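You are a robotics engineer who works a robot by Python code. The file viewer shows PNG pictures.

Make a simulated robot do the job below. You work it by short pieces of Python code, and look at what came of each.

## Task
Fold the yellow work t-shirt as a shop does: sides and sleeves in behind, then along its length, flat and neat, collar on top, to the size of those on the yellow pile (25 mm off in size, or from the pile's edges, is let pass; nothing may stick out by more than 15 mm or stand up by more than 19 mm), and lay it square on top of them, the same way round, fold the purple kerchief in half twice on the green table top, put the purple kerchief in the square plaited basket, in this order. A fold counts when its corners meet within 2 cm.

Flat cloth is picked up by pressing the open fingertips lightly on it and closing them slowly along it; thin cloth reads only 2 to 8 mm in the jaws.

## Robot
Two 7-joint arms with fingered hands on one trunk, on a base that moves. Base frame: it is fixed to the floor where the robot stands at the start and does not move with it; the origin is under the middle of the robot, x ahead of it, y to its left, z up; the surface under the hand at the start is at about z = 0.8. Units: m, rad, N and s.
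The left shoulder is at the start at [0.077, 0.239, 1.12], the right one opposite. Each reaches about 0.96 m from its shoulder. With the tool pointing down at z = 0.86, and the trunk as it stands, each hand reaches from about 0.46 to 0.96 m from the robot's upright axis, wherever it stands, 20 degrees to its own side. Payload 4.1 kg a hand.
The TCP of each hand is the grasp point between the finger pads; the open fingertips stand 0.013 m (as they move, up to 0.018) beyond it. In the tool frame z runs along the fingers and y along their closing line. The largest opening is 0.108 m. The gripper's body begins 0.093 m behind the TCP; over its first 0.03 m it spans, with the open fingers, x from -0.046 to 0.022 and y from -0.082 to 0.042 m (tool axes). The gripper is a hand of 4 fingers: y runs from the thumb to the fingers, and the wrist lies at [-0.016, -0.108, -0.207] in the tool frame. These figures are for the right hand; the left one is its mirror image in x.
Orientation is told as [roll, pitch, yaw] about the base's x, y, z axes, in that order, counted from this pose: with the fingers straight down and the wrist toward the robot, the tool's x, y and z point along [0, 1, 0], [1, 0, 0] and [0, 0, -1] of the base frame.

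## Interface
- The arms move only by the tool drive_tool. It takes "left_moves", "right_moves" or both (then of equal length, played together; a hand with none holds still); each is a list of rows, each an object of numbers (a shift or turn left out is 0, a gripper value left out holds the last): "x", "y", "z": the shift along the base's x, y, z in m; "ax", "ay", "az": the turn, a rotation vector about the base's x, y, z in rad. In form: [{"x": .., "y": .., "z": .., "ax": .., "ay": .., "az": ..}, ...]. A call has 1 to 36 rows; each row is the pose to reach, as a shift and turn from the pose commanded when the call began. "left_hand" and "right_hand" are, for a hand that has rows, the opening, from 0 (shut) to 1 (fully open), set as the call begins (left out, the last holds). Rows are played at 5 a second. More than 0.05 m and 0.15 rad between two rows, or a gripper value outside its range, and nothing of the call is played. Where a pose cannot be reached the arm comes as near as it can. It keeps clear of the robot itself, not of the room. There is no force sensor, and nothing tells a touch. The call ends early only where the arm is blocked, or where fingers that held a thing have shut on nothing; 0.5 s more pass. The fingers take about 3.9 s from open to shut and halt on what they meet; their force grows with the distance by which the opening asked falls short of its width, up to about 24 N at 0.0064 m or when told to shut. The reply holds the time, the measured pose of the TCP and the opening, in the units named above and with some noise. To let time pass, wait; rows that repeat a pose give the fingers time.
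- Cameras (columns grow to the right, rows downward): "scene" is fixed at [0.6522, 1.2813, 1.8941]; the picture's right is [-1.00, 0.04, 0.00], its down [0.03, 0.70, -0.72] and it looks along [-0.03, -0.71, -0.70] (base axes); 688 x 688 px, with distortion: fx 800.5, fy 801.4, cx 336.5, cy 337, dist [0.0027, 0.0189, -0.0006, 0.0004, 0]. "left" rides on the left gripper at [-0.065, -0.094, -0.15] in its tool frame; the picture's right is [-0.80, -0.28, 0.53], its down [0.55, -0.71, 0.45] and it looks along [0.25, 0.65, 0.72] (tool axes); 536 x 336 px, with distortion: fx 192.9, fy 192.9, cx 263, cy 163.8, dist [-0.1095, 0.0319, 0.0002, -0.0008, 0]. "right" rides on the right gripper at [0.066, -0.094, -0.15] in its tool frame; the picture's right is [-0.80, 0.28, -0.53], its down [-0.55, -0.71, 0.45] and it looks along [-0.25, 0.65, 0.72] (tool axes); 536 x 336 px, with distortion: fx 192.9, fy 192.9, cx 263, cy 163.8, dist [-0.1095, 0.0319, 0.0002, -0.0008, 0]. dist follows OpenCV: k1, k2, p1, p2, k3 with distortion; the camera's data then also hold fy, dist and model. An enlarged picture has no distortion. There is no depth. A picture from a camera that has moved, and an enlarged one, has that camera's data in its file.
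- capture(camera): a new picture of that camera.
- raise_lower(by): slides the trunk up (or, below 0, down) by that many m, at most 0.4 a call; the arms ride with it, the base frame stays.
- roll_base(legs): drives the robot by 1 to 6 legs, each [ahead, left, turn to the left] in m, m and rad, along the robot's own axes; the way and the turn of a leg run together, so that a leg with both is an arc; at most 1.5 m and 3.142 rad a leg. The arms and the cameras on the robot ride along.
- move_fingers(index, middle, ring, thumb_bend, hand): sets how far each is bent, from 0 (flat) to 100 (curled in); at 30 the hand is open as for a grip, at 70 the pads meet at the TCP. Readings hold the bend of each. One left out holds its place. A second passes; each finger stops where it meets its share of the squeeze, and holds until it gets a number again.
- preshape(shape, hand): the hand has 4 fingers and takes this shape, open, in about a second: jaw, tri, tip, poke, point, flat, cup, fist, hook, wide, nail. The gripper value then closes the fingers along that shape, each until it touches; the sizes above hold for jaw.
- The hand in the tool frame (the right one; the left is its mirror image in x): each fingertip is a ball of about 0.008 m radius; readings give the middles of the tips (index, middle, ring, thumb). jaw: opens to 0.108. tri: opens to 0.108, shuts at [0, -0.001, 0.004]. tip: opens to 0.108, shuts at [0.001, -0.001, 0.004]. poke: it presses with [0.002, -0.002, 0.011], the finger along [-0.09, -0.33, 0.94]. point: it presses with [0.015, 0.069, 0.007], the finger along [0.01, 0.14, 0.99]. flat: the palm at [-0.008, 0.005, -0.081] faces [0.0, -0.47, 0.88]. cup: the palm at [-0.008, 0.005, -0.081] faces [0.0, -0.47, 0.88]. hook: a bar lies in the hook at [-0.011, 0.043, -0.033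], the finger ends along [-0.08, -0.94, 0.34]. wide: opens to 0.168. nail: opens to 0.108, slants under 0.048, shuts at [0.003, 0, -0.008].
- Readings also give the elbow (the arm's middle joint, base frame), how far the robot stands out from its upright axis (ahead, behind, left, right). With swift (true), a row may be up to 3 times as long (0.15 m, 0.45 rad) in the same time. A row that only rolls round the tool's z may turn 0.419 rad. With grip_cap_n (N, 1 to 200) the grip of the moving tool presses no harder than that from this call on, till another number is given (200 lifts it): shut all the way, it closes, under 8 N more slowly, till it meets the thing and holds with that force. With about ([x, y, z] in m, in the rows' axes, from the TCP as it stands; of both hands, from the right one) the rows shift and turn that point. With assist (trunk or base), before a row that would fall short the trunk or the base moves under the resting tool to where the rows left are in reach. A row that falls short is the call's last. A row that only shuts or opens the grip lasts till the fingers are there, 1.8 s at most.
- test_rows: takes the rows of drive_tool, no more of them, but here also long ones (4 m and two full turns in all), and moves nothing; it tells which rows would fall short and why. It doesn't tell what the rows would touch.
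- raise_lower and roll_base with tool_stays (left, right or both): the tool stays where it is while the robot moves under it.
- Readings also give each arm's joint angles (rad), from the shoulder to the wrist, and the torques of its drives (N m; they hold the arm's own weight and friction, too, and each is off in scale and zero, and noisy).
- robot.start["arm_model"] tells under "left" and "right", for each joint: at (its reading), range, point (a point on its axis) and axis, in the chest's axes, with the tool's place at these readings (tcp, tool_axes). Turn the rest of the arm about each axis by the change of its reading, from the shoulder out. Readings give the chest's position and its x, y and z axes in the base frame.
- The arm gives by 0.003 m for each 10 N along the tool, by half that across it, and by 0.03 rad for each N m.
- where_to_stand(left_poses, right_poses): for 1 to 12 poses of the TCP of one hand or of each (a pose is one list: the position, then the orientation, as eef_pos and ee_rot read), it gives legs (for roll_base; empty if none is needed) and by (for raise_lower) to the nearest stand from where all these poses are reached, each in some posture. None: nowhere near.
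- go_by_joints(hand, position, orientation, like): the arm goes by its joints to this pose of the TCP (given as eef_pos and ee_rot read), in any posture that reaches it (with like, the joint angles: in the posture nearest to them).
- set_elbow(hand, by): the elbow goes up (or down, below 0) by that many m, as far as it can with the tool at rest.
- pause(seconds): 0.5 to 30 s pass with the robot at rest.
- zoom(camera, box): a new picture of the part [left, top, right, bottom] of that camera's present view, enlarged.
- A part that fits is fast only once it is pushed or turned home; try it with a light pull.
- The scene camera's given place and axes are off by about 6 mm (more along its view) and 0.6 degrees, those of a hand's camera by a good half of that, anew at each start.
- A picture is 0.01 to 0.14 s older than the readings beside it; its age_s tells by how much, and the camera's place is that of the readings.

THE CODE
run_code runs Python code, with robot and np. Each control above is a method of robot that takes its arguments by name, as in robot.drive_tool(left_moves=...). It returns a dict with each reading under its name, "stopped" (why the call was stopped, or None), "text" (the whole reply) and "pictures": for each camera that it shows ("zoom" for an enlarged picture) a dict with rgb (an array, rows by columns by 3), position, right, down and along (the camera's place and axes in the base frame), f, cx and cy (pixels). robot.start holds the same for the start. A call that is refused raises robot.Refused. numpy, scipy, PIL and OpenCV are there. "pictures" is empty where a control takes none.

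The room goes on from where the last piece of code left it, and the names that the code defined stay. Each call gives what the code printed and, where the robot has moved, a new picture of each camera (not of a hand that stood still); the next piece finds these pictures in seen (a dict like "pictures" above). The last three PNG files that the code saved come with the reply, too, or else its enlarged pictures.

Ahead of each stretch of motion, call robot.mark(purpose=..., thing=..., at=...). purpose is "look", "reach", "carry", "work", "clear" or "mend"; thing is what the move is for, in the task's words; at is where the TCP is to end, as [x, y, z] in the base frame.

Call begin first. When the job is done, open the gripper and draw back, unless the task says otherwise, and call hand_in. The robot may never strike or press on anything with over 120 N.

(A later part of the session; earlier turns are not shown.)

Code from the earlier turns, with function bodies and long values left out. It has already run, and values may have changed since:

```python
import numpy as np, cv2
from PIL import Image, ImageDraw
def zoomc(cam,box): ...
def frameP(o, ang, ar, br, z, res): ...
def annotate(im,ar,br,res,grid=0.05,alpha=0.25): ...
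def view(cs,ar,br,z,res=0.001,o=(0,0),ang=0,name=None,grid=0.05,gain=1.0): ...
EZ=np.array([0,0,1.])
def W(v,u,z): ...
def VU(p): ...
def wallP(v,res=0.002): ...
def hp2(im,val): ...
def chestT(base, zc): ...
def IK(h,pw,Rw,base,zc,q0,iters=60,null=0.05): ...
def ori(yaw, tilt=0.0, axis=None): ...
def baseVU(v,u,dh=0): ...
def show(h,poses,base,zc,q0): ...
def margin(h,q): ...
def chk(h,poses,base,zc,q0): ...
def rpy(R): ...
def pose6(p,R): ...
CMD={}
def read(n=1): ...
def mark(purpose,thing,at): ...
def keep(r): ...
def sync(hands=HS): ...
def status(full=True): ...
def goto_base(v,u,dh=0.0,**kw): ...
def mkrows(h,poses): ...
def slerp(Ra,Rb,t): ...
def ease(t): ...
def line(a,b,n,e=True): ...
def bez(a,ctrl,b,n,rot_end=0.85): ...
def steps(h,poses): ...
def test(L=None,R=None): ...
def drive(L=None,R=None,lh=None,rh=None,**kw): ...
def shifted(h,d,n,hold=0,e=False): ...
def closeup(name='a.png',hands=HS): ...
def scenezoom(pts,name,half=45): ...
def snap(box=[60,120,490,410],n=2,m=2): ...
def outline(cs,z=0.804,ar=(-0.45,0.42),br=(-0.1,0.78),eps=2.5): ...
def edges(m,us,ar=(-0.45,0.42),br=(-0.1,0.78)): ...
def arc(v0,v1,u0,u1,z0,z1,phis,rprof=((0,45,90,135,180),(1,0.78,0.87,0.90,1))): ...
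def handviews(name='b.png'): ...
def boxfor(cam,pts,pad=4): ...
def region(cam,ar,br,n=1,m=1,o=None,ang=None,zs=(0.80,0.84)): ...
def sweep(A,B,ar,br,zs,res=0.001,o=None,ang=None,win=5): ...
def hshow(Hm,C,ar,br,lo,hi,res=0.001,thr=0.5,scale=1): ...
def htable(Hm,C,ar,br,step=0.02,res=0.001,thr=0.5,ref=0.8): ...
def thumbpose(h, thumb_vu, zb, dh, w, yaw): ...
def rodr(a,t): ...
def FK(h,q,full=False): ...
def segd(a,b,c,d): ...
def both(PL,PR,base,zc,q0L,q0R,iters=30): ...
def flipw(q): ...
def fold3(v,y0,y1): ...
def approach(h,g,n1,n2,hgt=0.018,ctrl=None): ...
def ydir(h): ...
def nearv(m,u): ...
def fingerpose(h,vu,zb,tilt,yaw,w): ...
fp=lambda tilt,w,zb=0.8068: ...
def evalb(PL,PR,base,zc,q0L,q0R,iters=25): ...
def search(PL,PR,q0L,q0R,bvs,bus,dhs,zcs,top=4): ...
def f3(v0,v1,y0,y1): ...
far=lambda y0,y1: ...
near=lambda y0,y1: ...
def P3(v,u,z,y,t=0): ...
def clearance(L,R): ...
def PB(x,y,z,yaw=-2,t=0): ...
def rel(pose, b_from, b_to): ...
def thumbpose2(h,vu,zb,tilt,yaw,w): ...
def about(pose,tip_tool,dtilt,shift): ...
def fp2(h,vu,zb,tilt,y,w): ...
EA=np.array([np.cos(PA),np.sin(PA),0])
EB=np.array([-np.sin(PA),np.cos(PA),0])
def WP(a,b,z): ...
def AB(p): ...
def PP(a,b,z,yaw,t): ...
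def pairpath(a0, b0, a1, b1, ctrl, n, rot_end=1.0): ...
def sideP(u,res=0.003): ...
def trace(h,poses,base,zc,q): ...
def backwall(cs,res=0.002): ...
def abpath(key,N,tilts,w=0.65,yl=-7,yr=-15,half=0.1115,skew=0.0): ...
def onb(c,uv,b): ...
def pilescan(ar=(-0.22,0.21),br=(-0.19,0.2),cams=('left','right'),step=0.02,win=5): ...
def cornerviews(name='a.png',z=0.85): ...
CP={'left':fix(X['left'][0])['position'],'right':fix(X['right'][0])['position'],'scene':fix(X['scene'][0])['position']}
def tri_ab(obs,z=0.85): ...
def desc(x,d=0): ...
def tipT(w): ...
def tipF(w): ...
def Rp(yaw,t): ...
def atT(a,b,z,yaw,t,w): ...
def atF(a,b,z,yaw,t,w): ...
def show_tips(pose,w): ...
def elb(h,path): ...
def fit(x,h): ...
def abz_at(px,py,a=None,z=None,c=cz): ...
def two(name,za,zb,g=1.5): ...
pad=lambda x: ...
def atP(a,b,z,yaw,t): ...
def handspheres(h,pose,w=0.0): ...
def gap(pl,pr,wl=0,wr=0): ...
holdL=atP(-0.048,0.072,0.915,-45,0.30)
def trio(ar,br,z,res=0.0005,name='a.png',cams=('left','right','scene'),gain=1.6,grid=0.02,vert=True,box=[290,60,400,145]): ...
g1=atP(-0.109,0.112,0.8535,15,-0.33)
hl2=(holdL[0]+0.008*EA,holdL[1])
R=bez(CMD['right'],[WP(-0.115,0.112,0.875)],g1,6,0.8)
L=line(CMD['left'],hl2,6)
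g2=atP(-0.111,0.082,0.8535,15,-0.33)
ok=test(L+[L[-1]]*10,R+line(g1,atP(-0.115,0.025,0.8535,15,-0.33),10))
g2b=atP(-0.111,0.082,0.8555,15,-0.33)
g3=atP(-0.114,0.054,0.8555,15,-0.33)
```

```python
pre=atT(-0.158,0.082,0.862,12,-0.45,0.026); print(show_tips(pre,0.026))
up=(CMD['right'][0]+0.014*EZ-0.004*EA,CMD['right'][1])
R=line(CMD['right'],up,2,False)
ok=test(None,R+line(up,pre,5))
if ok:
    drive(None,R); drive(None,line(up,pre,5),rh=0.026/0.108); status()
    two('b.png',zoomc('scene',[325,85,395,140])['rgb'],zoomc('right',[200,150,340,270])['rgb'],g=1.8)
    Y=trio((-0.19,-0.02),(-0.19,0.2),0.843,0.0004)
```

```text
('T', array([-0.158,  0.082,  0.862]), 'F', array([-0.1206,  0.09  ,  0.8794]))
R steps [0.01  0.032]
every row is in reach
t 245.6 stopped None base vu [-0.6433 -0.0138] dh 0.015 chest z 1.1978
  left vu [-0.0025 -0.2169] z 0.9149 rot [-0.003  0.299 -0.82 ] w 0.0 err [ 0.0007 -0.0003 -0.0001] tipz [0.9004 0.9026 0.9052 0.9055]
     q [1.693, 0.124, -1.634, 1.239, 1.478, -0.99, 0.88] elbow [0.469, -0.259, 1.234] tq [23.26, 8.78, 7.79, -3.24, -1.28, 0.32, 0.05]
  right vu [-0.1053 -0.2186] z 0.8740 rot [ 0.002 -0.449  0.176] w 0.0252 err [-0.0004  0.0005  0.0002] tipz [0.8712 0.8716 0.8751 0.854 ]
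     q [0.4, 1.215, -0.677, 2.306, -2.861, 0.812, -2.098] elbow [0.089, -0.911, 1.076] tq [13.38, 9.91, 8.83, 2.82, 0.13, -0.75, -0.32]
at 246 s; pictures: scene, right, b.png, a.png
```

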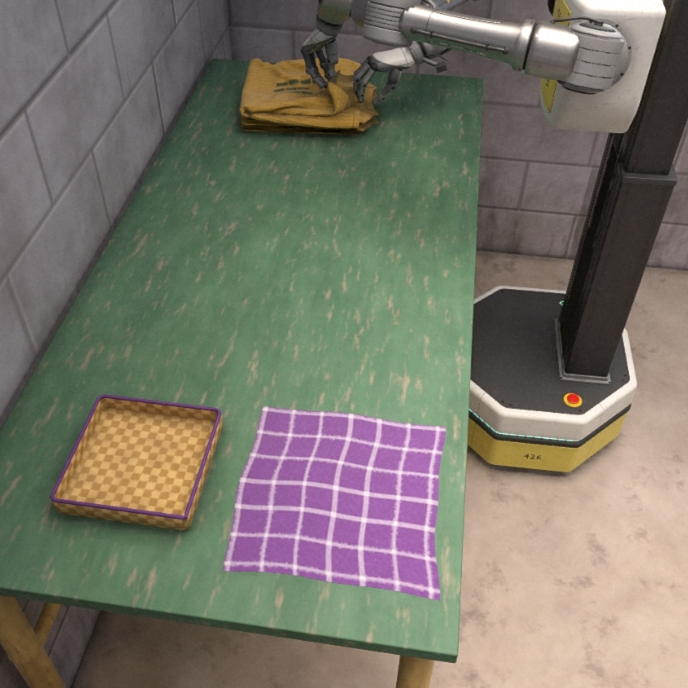

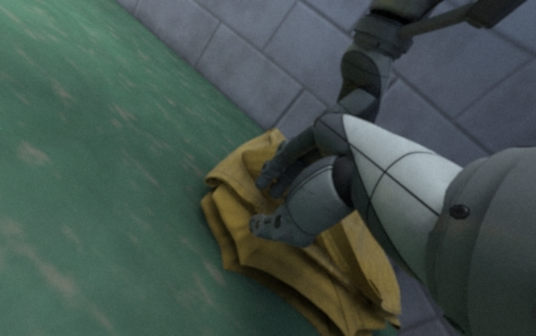

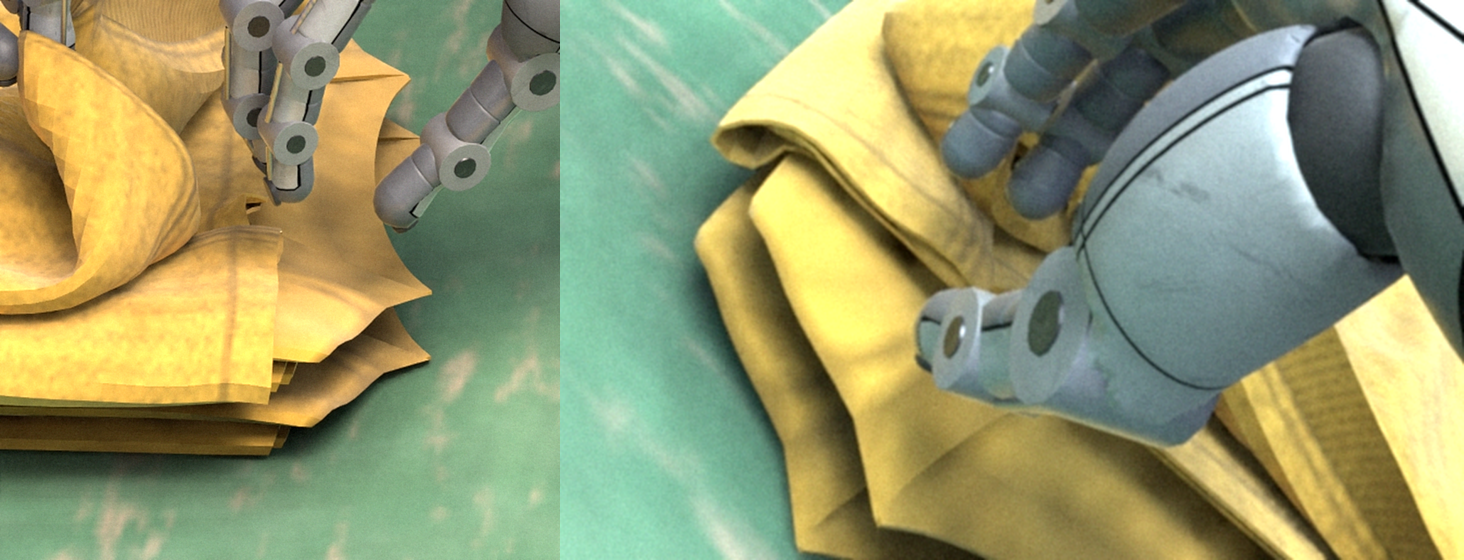

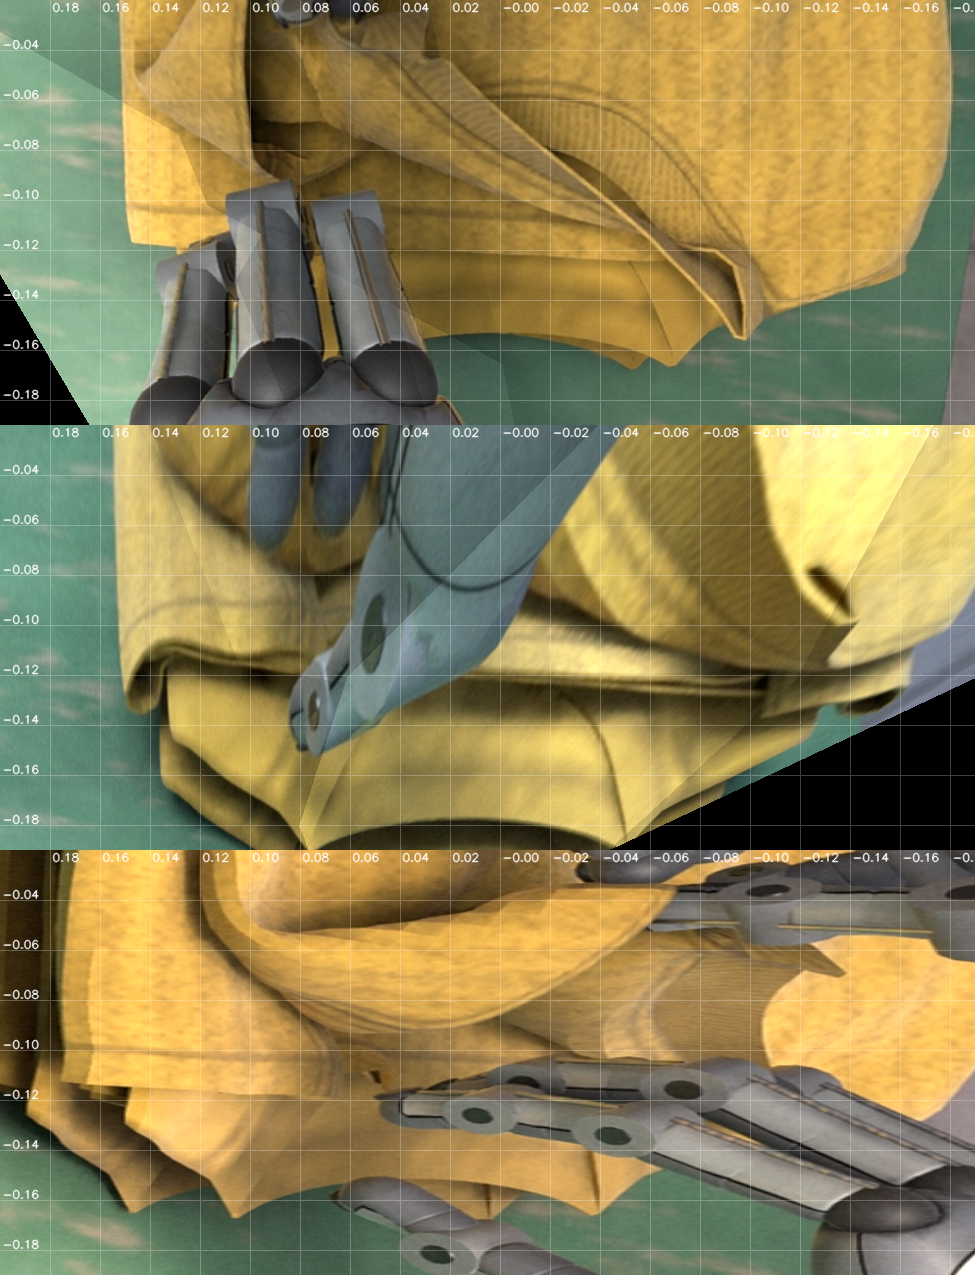

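```python
w0=0.024; yw=6
hl3=(CMD['left'][0]+0.014*EA+0.004*EZ,CMD['left'][1])
gp=atF(-0.0965,0.092,0.8512,yw,-0.16,w0); print(show_tips(gp,w0))
R=bez(CMD['right'],[gp[0]+0.012*EZ-0.016*EA,gp[0]+0.008*EZ-0.002*EA],gp,7,0.7); L=line(CMD['left'],hl3,4)+[hl3]*3
Rc=[]
for k in range(1,8):
    t=min(1,k/4.5); w=w0*(1-t)+0.002*t
    Rc.append(atF(-0.0965,0.092,0.8512+0.0005*t,yw,-0.16+0.08*t,w))
print([gap(a_,b_,0,w0)[0] for a_,b_ in zip(L,R)],gap(hl3,Rc[-1]),show_tips(Rc[-1],0.002))
ok=test(L+[hl3]*7,R+Rc)
if ok:
    drive(L,R); status(False)
    two('b.png',zoomc('scene',[325,85,395,140])['rgb'],zoomc('right',[200,150,340,270])['rgb'],g=1.8)
```

```text
('T', array([-0.1359,  0.0879,  0.8458]), 'F', array([-0.0965,  0.092 ,  0.8512]))
[np.float64(0.046), np.float64(0.044), np.float64(0.041), np.float64(0.037), np.float64(0.032), np.float64(0.03), np.float64(0.03)] (np.float64(0.021), np.int64(39), np.int64(22)) ('T', array([-0.1144,  0.0901,  0.8513]), 'F', array([-0.0965,  0.092 ,  0.8517]))
L steps [0.004 0.   ]
R steps [0.006 0.075]
every row is in reach
t 247.6 stopped None base vu [-0.6433 -0.0138] dh 0.015 chest z 1.1979
  left vu [ 0.0108 -0.215 ] z 0.9186 rot [-0.002  0.299 -0.82 ] w 0.0 err [ 0.0001 -0.0005 -0.0004] tipz [0.904  0.9063 0.9089 0.9092]
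  right vu [-0.0819 -0.2107] z 0.8541 rot [ 0.002 -0.161  0.073] w 0.0252 err [-0.      0.0004  0.0021] tipz [0.845  0.8457 0.8495 0.8391]
at 248 s; pictures: scene, right, left, b.png
```

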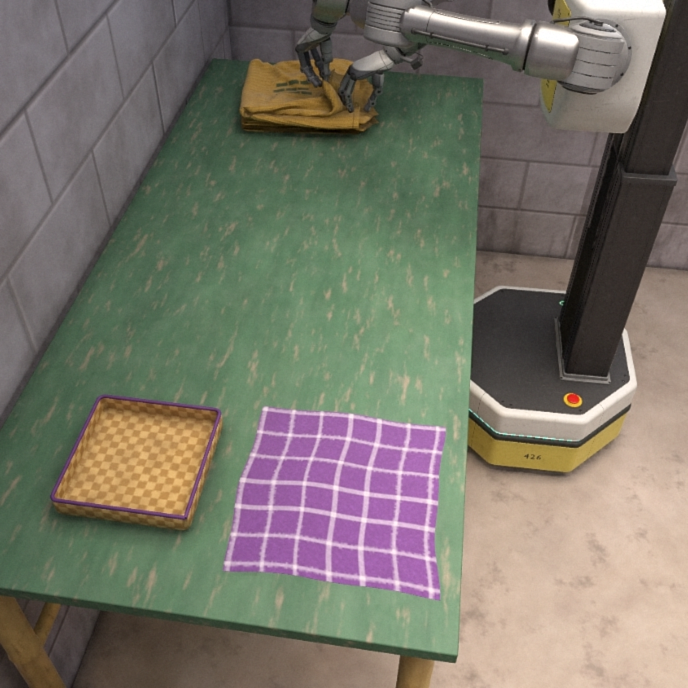

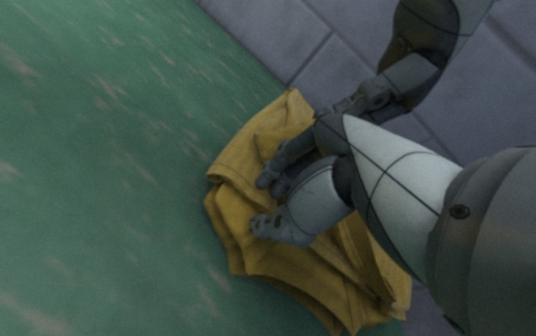

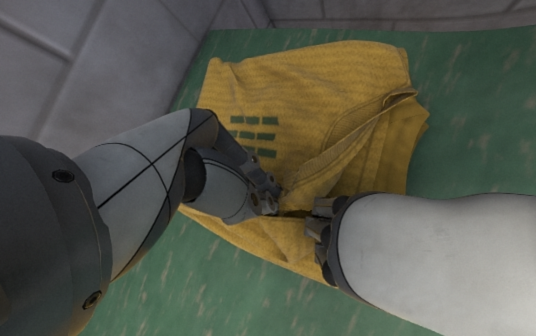

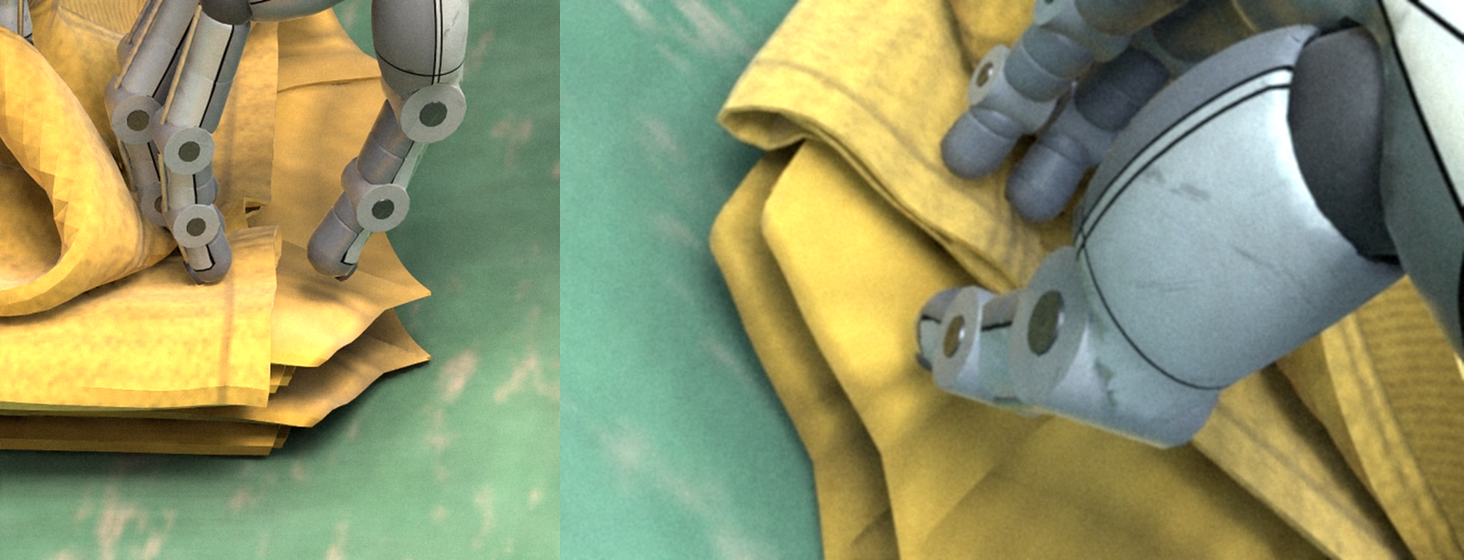

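```python
drive(None,[atF(-0.0965,0.092,0.8515,yw,-0.10,0.025)]); status(False)
Rc=[]
for k in range(1,7):
    t=min(1,k/4.5); w=0.025*(1-t)+0.002*t
    Rc.append(atF(-0.0965,0.092,0.8515+0.001*t,yw,-0.10+0.10*t**2,w))
drive(None,Rc,rh=0.0); status(False)
zA=zoomc('scene',[325,85,395,140])['rgb']
p,Rm=CMD['right']; drive(None,line(CMD['right'],(p+0.009*EZ-0.012*EB-0.003*EA,Rm),3)); status(False)
two('a.png',zA,zoomc('scene',[325,85,395,140])['rgb'],g=1.8)
two('b.png',zoomc('right',[180,140,290,240])['rgb'],zoomc('right',[240,190,340,290])['rgb'],g=1.8)
```

```text
t 248.3 stopped None base vu [-0.6432 -0.0138] dh 0.015 chest z 1.1978
  left vu [ 0.011  -0.2149] z 0.9183 rot [-0.003  0.299 -0.82 ] w 0.0 err [ 0.0003 -0.0005 -0.0007] tipz [0.9038 0.906  0.9086 0.9089]
  right vu [-0.0823 -0.2108] z 0.8539 rot [ 0.    -0.101  0.073] w 0.0258 err [-0.      0.0004  0.0005] tipz [0.8435 0.8443 0.8482 0.8401]
t 250.1 stopped None base vu [-0.6433 -0.0138] dh 0.015 chest z 1.1979
  left vu [ 0.0107 -0.2151] z 0.9186 rot [-0.002  0.299 -0.82 ] w 0.0 err [-0.     -0.0006 -0.0004] tipz [0.904  0.9063 0.9089 0.9092]
  right vu [-0.0709 -0.2076] z 0.8577 rot [ 0.005 -0.002  0.073] w 0.0 err [0.     0.0005 0.0012] tipz [0.8444 0.8431 0.8485 0.845 ]
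t 251.2 stopped None base vu [-0.6433 -0.0138] dh 0.015 chest z 1.1978
  left vu [ 0.0109 -0.2151] z 0.9185 rot [-0.002  0.299 -0.82 ] w 0.0 err [ 0.0002 -0.0006 -0.0005] tipz [0.9039 0.9062 0.9088 0.9091]
  right vu [-0.0718 -0.2198] z 0.8661 rot [ 0.005 -0.002  0.073] w 0.0 err [0.0002 0.0006 0.0006] tipz [0.8533 0.8538 0.8587 0.8556]
at 251 s; pictures: scene, right, a.png, b.png
```

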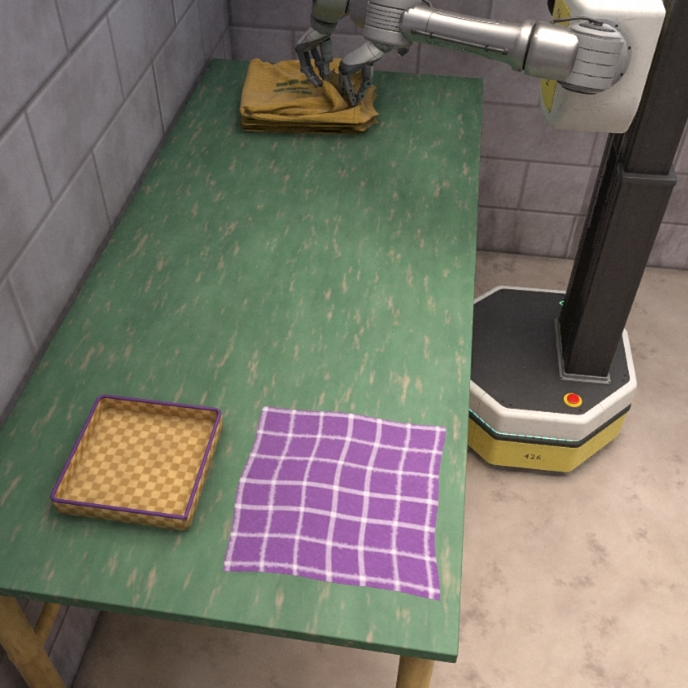

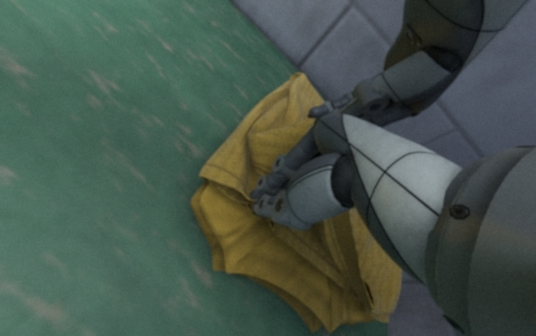

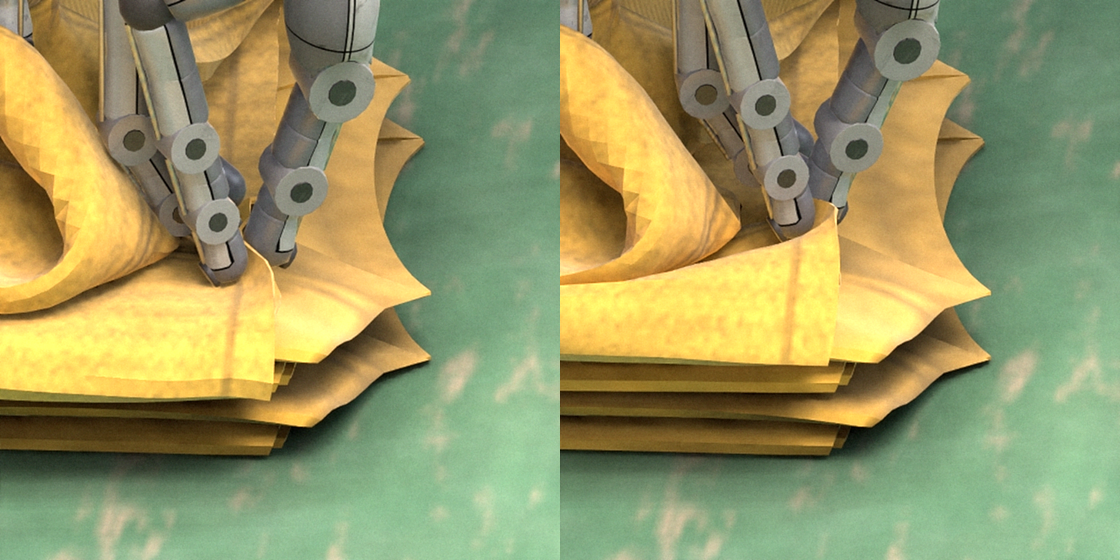

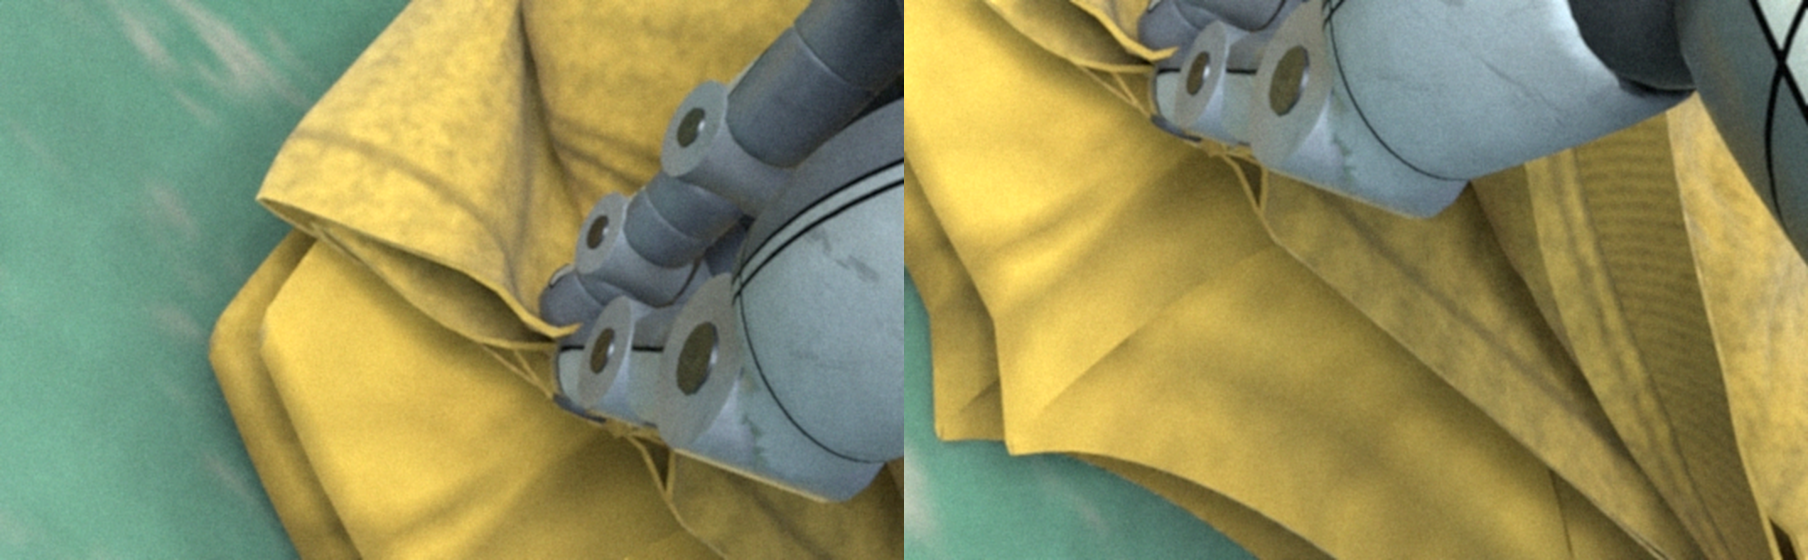

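```python
Y=trio((-0.2,0.23),(-0.2,0.2),0.843,0.0007,vert=False,box=[235,45,400,145],grid=0.05)
print({k:(AB(v),round(v[2],3)) for k,v in CP.items()})
c=zoomc('scene',[235,75,395,140]); Image.fromarray(np.clip(c['rgb']*1.7,0,255).astype(np.uint8)).resize((1376,int(1376*c['rgb'].shape[0]/c['rgb'].shape[1])),Image.LANCZOS).crop((0,380,1376,1000)).save('b.png')
```

```text
{'left': (array([-0.1029,  0.0592]), np.float64(1.091)), 'right': (array([-0.2105,  0.1377]), np.float64(1.016)), 'scene': (array([-0.0405,  1.9788]), np.float64(1.89))}
at 251 s; pictures: a.png, b.png
```

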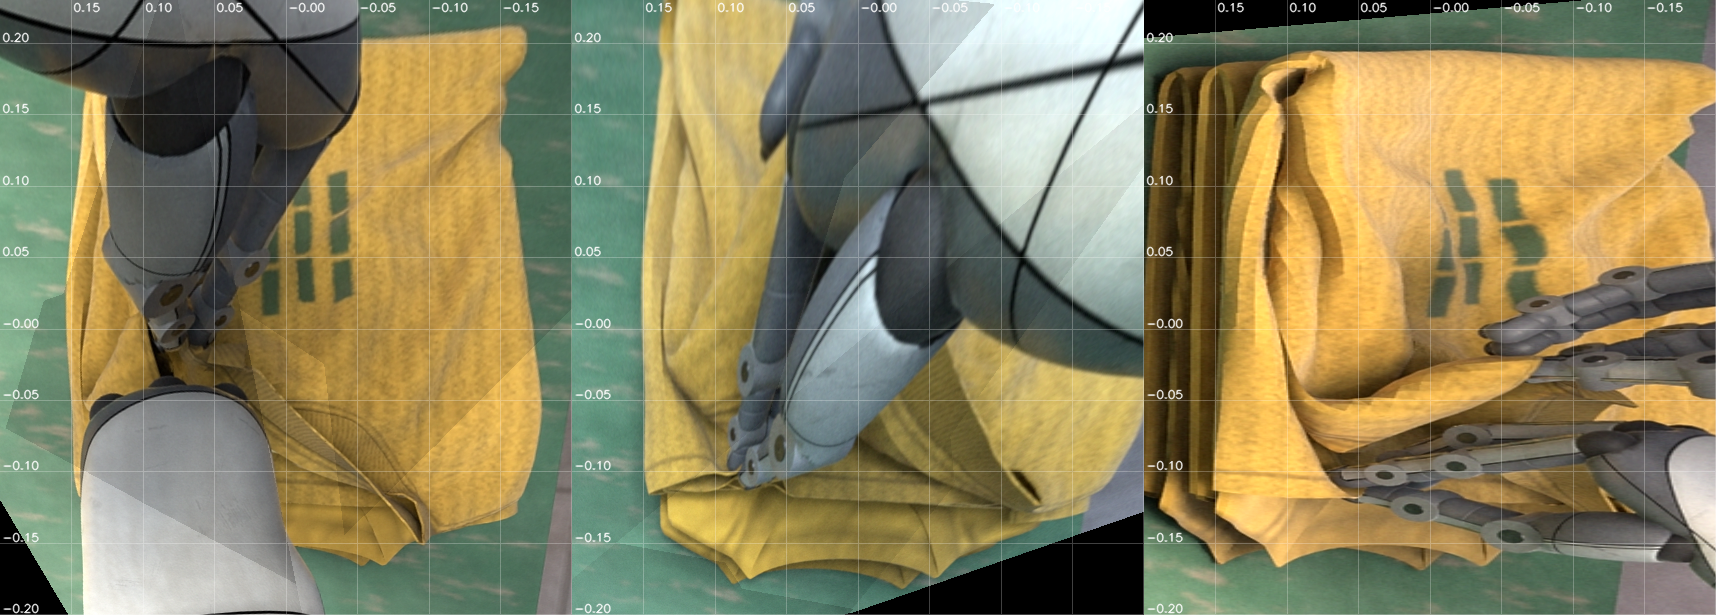

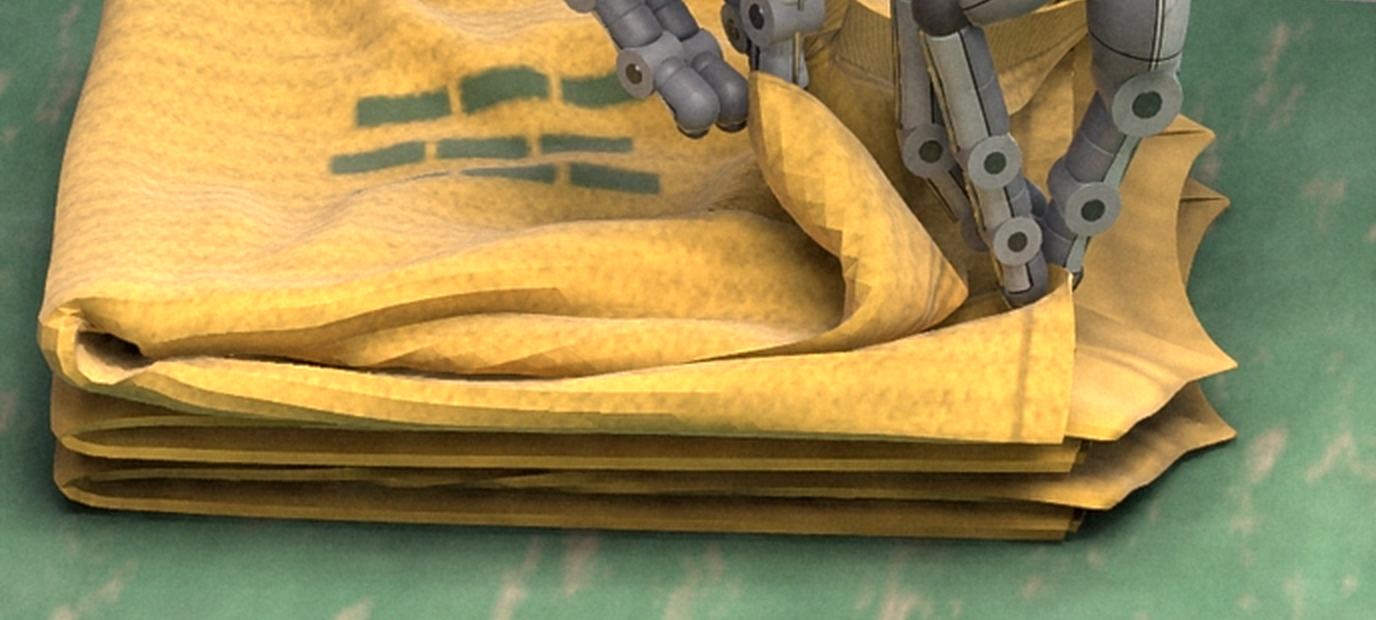

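```python
p,Rm=CMD['right']
R=bez(CMD['right'],[p+0.016*EZ+0.002*EB,p+0.014*EZ-0.022*EB-0.006*EA],(p+0.004*EZ-0.032*EB-0.008*EA,Rm),8)
print([gap(CMD['left'],b_)[0] for b_ in R])
drive(None,R); status(False)
def look2(n1='a.png',n2='b.png'):
    global Y
    Y=trio((-0.2,0.23),(-0.2,0.2),0.843,0.0007,vert=False,box=[235,45,400,145],grid=0.05,name=n1)
    print({k:(AB(v),round(v[2],3)) for k,v in CP.items()})
    two(n2,zoomc('scene',[315,75,395,140])['rgb'],zoomc('right',[170,130,350,290])['rgb'],g=1.8)
look2()
```

```text
[np.float64(0.018), np.float64(0.018), np.float64(0.018), np.float64(0.02), np.float64(0.023), np.float64(0.027), np.float64(0.03), np.float64(0.031)]
t 253.3 stopped None base vu [-0.6432 -0.0138] dh 0.015 chest z 1.1978
  left vu [ 0.0109 -0.2151] z 0.9185 rot [-0.002  0.299 -0.82 ] w 0.0 err [ 0.0002 -0.0006 -0.0005] tipz [0.9039 0.9062 0.9088 0.9091]
  right vu [-0.075  -0.2534] z 0.8696 rot [ 0.005 -0.002  0.073] w 0.0 err [-0.0003  0.      0.0001] tipz [0.8568 0.8573 0.8622 0.8591]
{'left': (array([-0.1029,  0.0592]), np.float64(1.091)), 'right': (array([-0.2189,  0.105 ]), np.float64(1.02)), 'scene': (array([-0.0405,  1.9788]), np.float64(1.89))}
at 253 s; pictures: scene, right, a.png, b.png
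```

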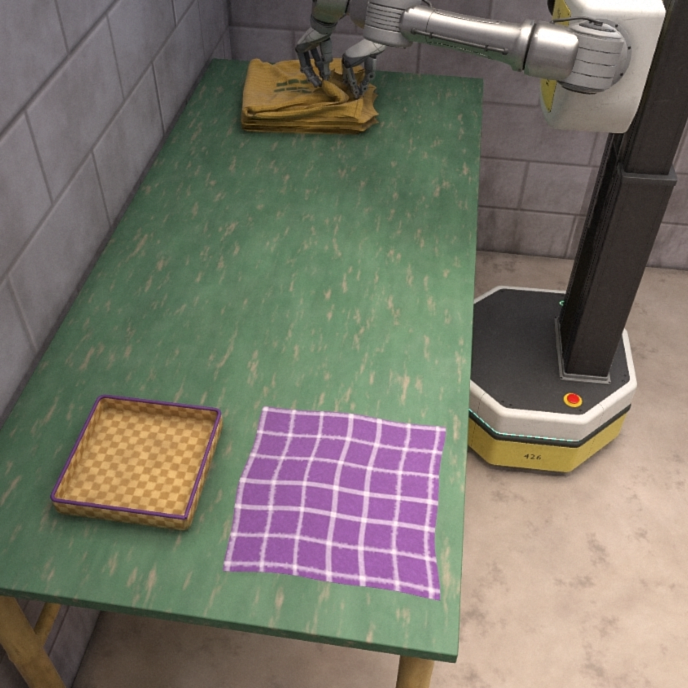

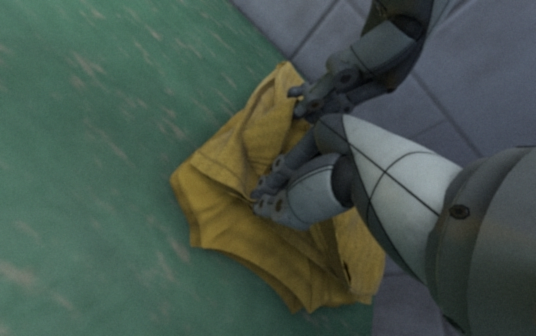

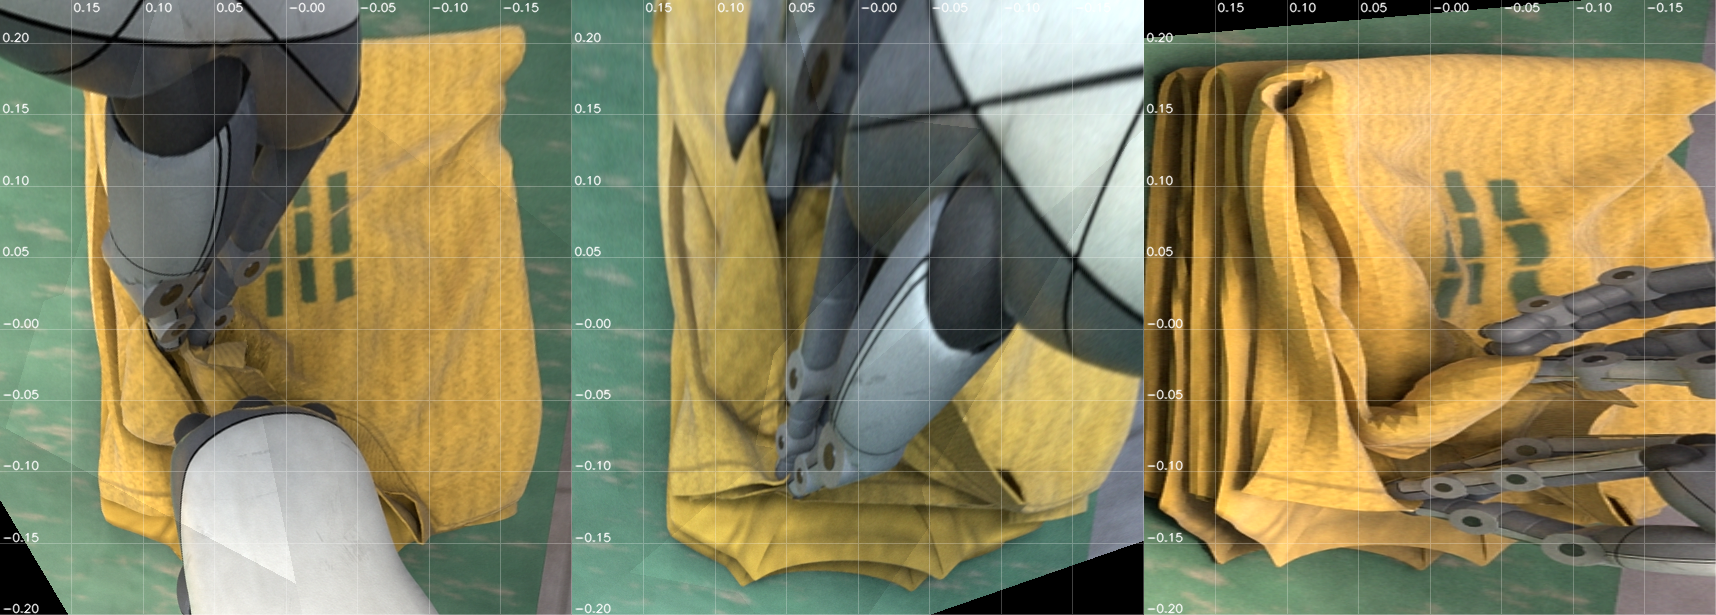

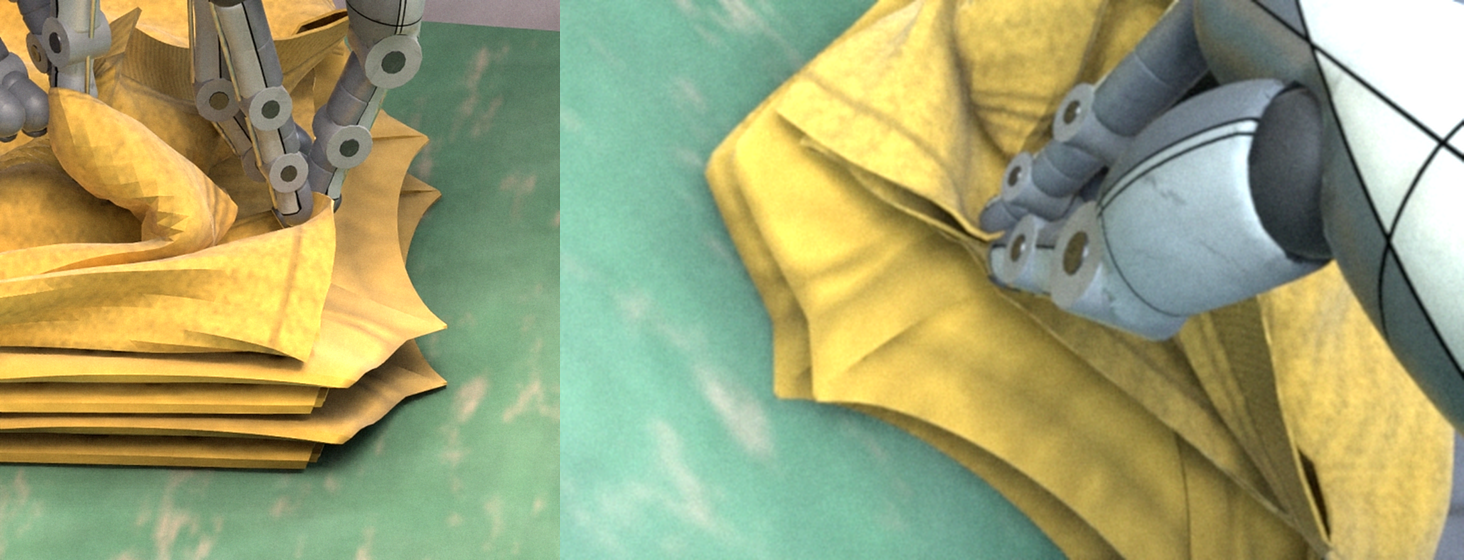

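```python
p,Rm=CMD['right']; F=p+Rm@tipF(0.002); fa,fb=AB(F); print(fa,fb,F[2])
low=atF(fa,fb-0.003,0.8575,yw,0.0,0.002)
drive(None,line(CMD['right'],low,2,False))
o1=atF(fa,fb-0.003,0.859,yw,0.02,0.022); o2=atF(fa-0.002,fb-0.003,0.874,yw,0.0,0.026)
o3=atP(-0.19,0.0,0.905,-5,-0.1)
R=[o1,o1,o2]+bez(o2,[o2[0]+0.02*EZ-0.03*EA],o3,5)
print([gap(CMD['left'],b_,0,0.026)[0] for b_ in R])
if test(None,R):
    drive(None,R,rh=0.026/0.108); status(False); look2()
```

```text
-0.10749999999999992 0.04800000000000004 0.8655
[np.float64(0.035), np.float64(0.035), np.float64(0.038), np.float64(0.048), np.float64(0.058), np.float64(0.062), np.float64(0.071), np.float64(0.08)]
R steps [0.02 0.06]
every row is in reach
t 257.0 stopped None base vu [-0.6432 -0.0138] dh 0.015 chest z 1.1978
  left vu [ 0.0108 -0.2151] z 0.9186 rot [-0.002  0.299 -0.82 ] w 0.0 err [ 0.0001 -0.0006 -0.0004] tipz [0.904  0.9063 0.9089 0.9092]
  right vu [-0.141  -0.3111] z 0.9053 rot [ 0.005 -0.098 -0.122] w 0.0261 err [-0.0009  0.0004  0.0003] tipz [0.8957 0.8961 0.8988 0.893 ]
{'left': (array([-0.103 ,  0.0592]), np.float64(1.091)), 'right': (array([-0.294,  0.078]), np.float64(1.046)), 'scene': (array([-0.0405,  1.9788]), np.float64(1.89))}
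at 257 s; pictures: scene, right, a.png, b.png
```

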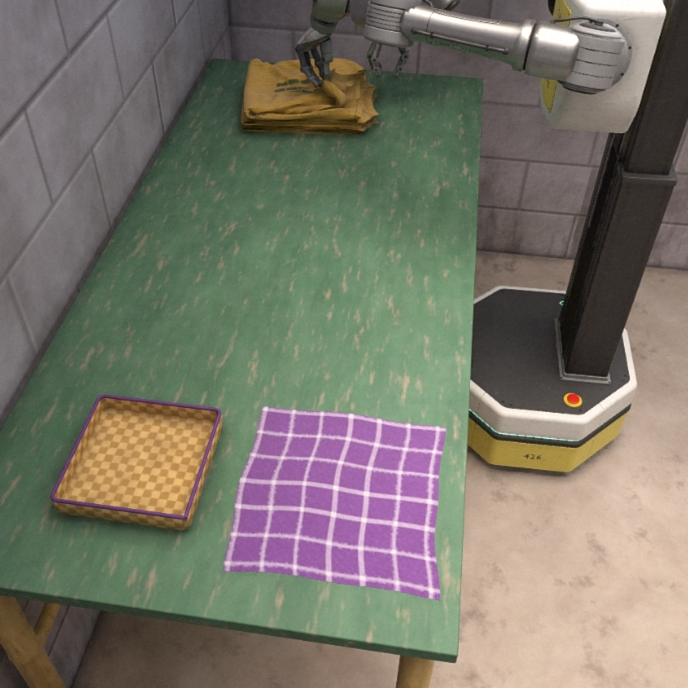

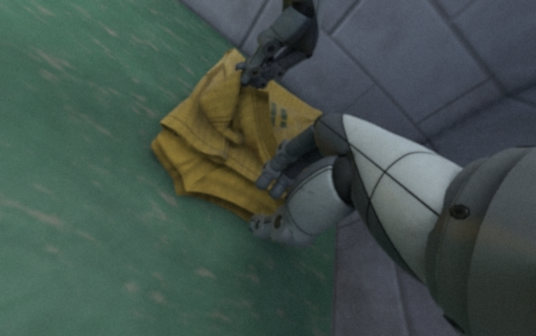

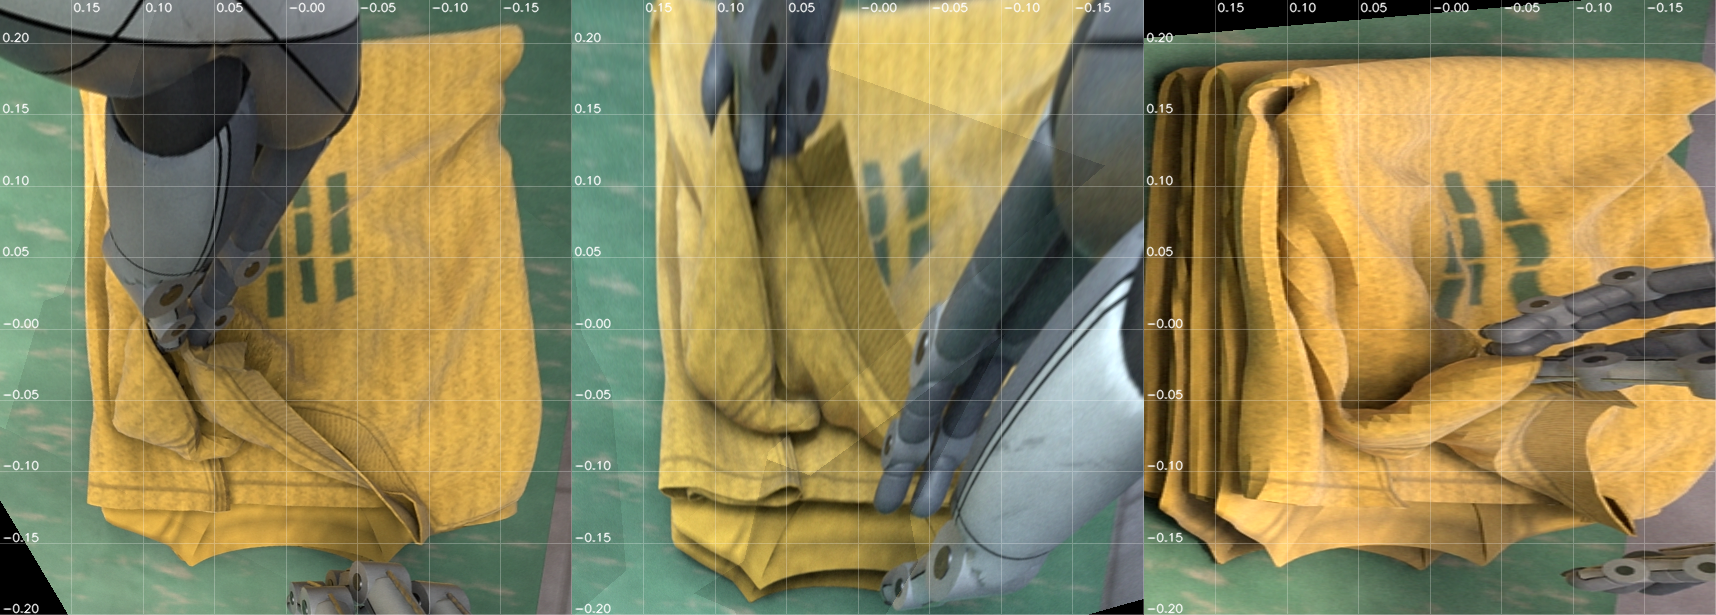

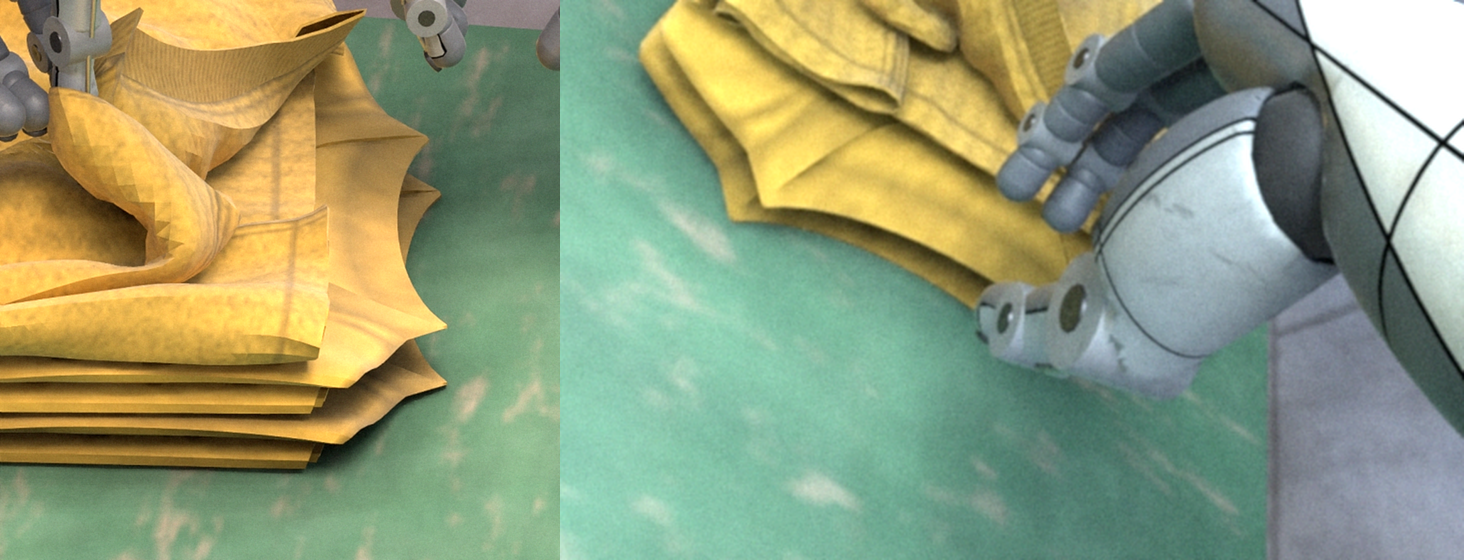

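```python
pre=atF(-0.135,-0.122,0.885,3,-0.25,0.032); print(show_tips(pre,0.032))
R=bez(CMD['right'],[WP(-0.19,-0.10,0.905)],pre,7)
mark('mend','yellow work t-shirt (right shoulder and hem flap)',WP(-0.12,-0.122,0.856))
if test(None,R):
    drive(None,R,rh=0.032/0.108); status()
    Y=trio((-0.19,-0.04),(-0.2,0.0),0.843,0.0003,cams=('left','right'),vert=False)
    print({k:(AB(v),round(v[2],3)) for k,v in CP.items()})
    two('b.png',zoomc('right',[200,160,340,290])['rgb'],zoomc('left',[330,20,450,140])['rgb'],g=1.8)
```

```text
('T', array([-0.1817, -0.1244,  0.8741]), 'F', array([-0.135, -0.122,  0.885]))
R steps [0.026 0.041]
every row is in reach
t 258.9 stopped None base vu [-0.6432 -0.0138] dh 0.015 chest z 1.1978
  left vu [ 0.0109 -0.2151] z 0.9185 rot [-0.002  0.299 -0.82 ] w 0.0 err [ 0.0002 -0.0006 -0.0005] tipz [0.9039 0.9062 0.9088 0.9091]
     q [1.688, 0.112, -1.62, 1.178, 1.501, -0.998, 0.822] elbow [0.468, -0.262, 1.231] tq [24.24, 9.62, 7.98, -2.91, -1.24, 0.29, -0.01]
  right vu [-0.0904 -0.4288] z 0.8829 rot [ 0.004 -0.25   0.014] w 0.0309 err [-0.0002 -0.0006 -0.    ] tipz [0.8771 0.877  0.8806 0.8666]
     q [0.417, 1.651, -0.789, 1.96, -2.283, 0.365, -2.34] elbow [0.027, -0.935, 1.226] tq [12.02, 14.83, 9.63, -0.19, 0.59, -0.91, -0.31]
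{'left': (array([-0.103 ,  0.0592]), np.float64(1.091)), 'right': (array([-0.2921, -0.0615]), np.float64(1.005)), 'scene': (array([-0.0405,  1.9788]), np.float64(1.89))}
at 259 s; pictures: scene, right, a.png, b.png
```

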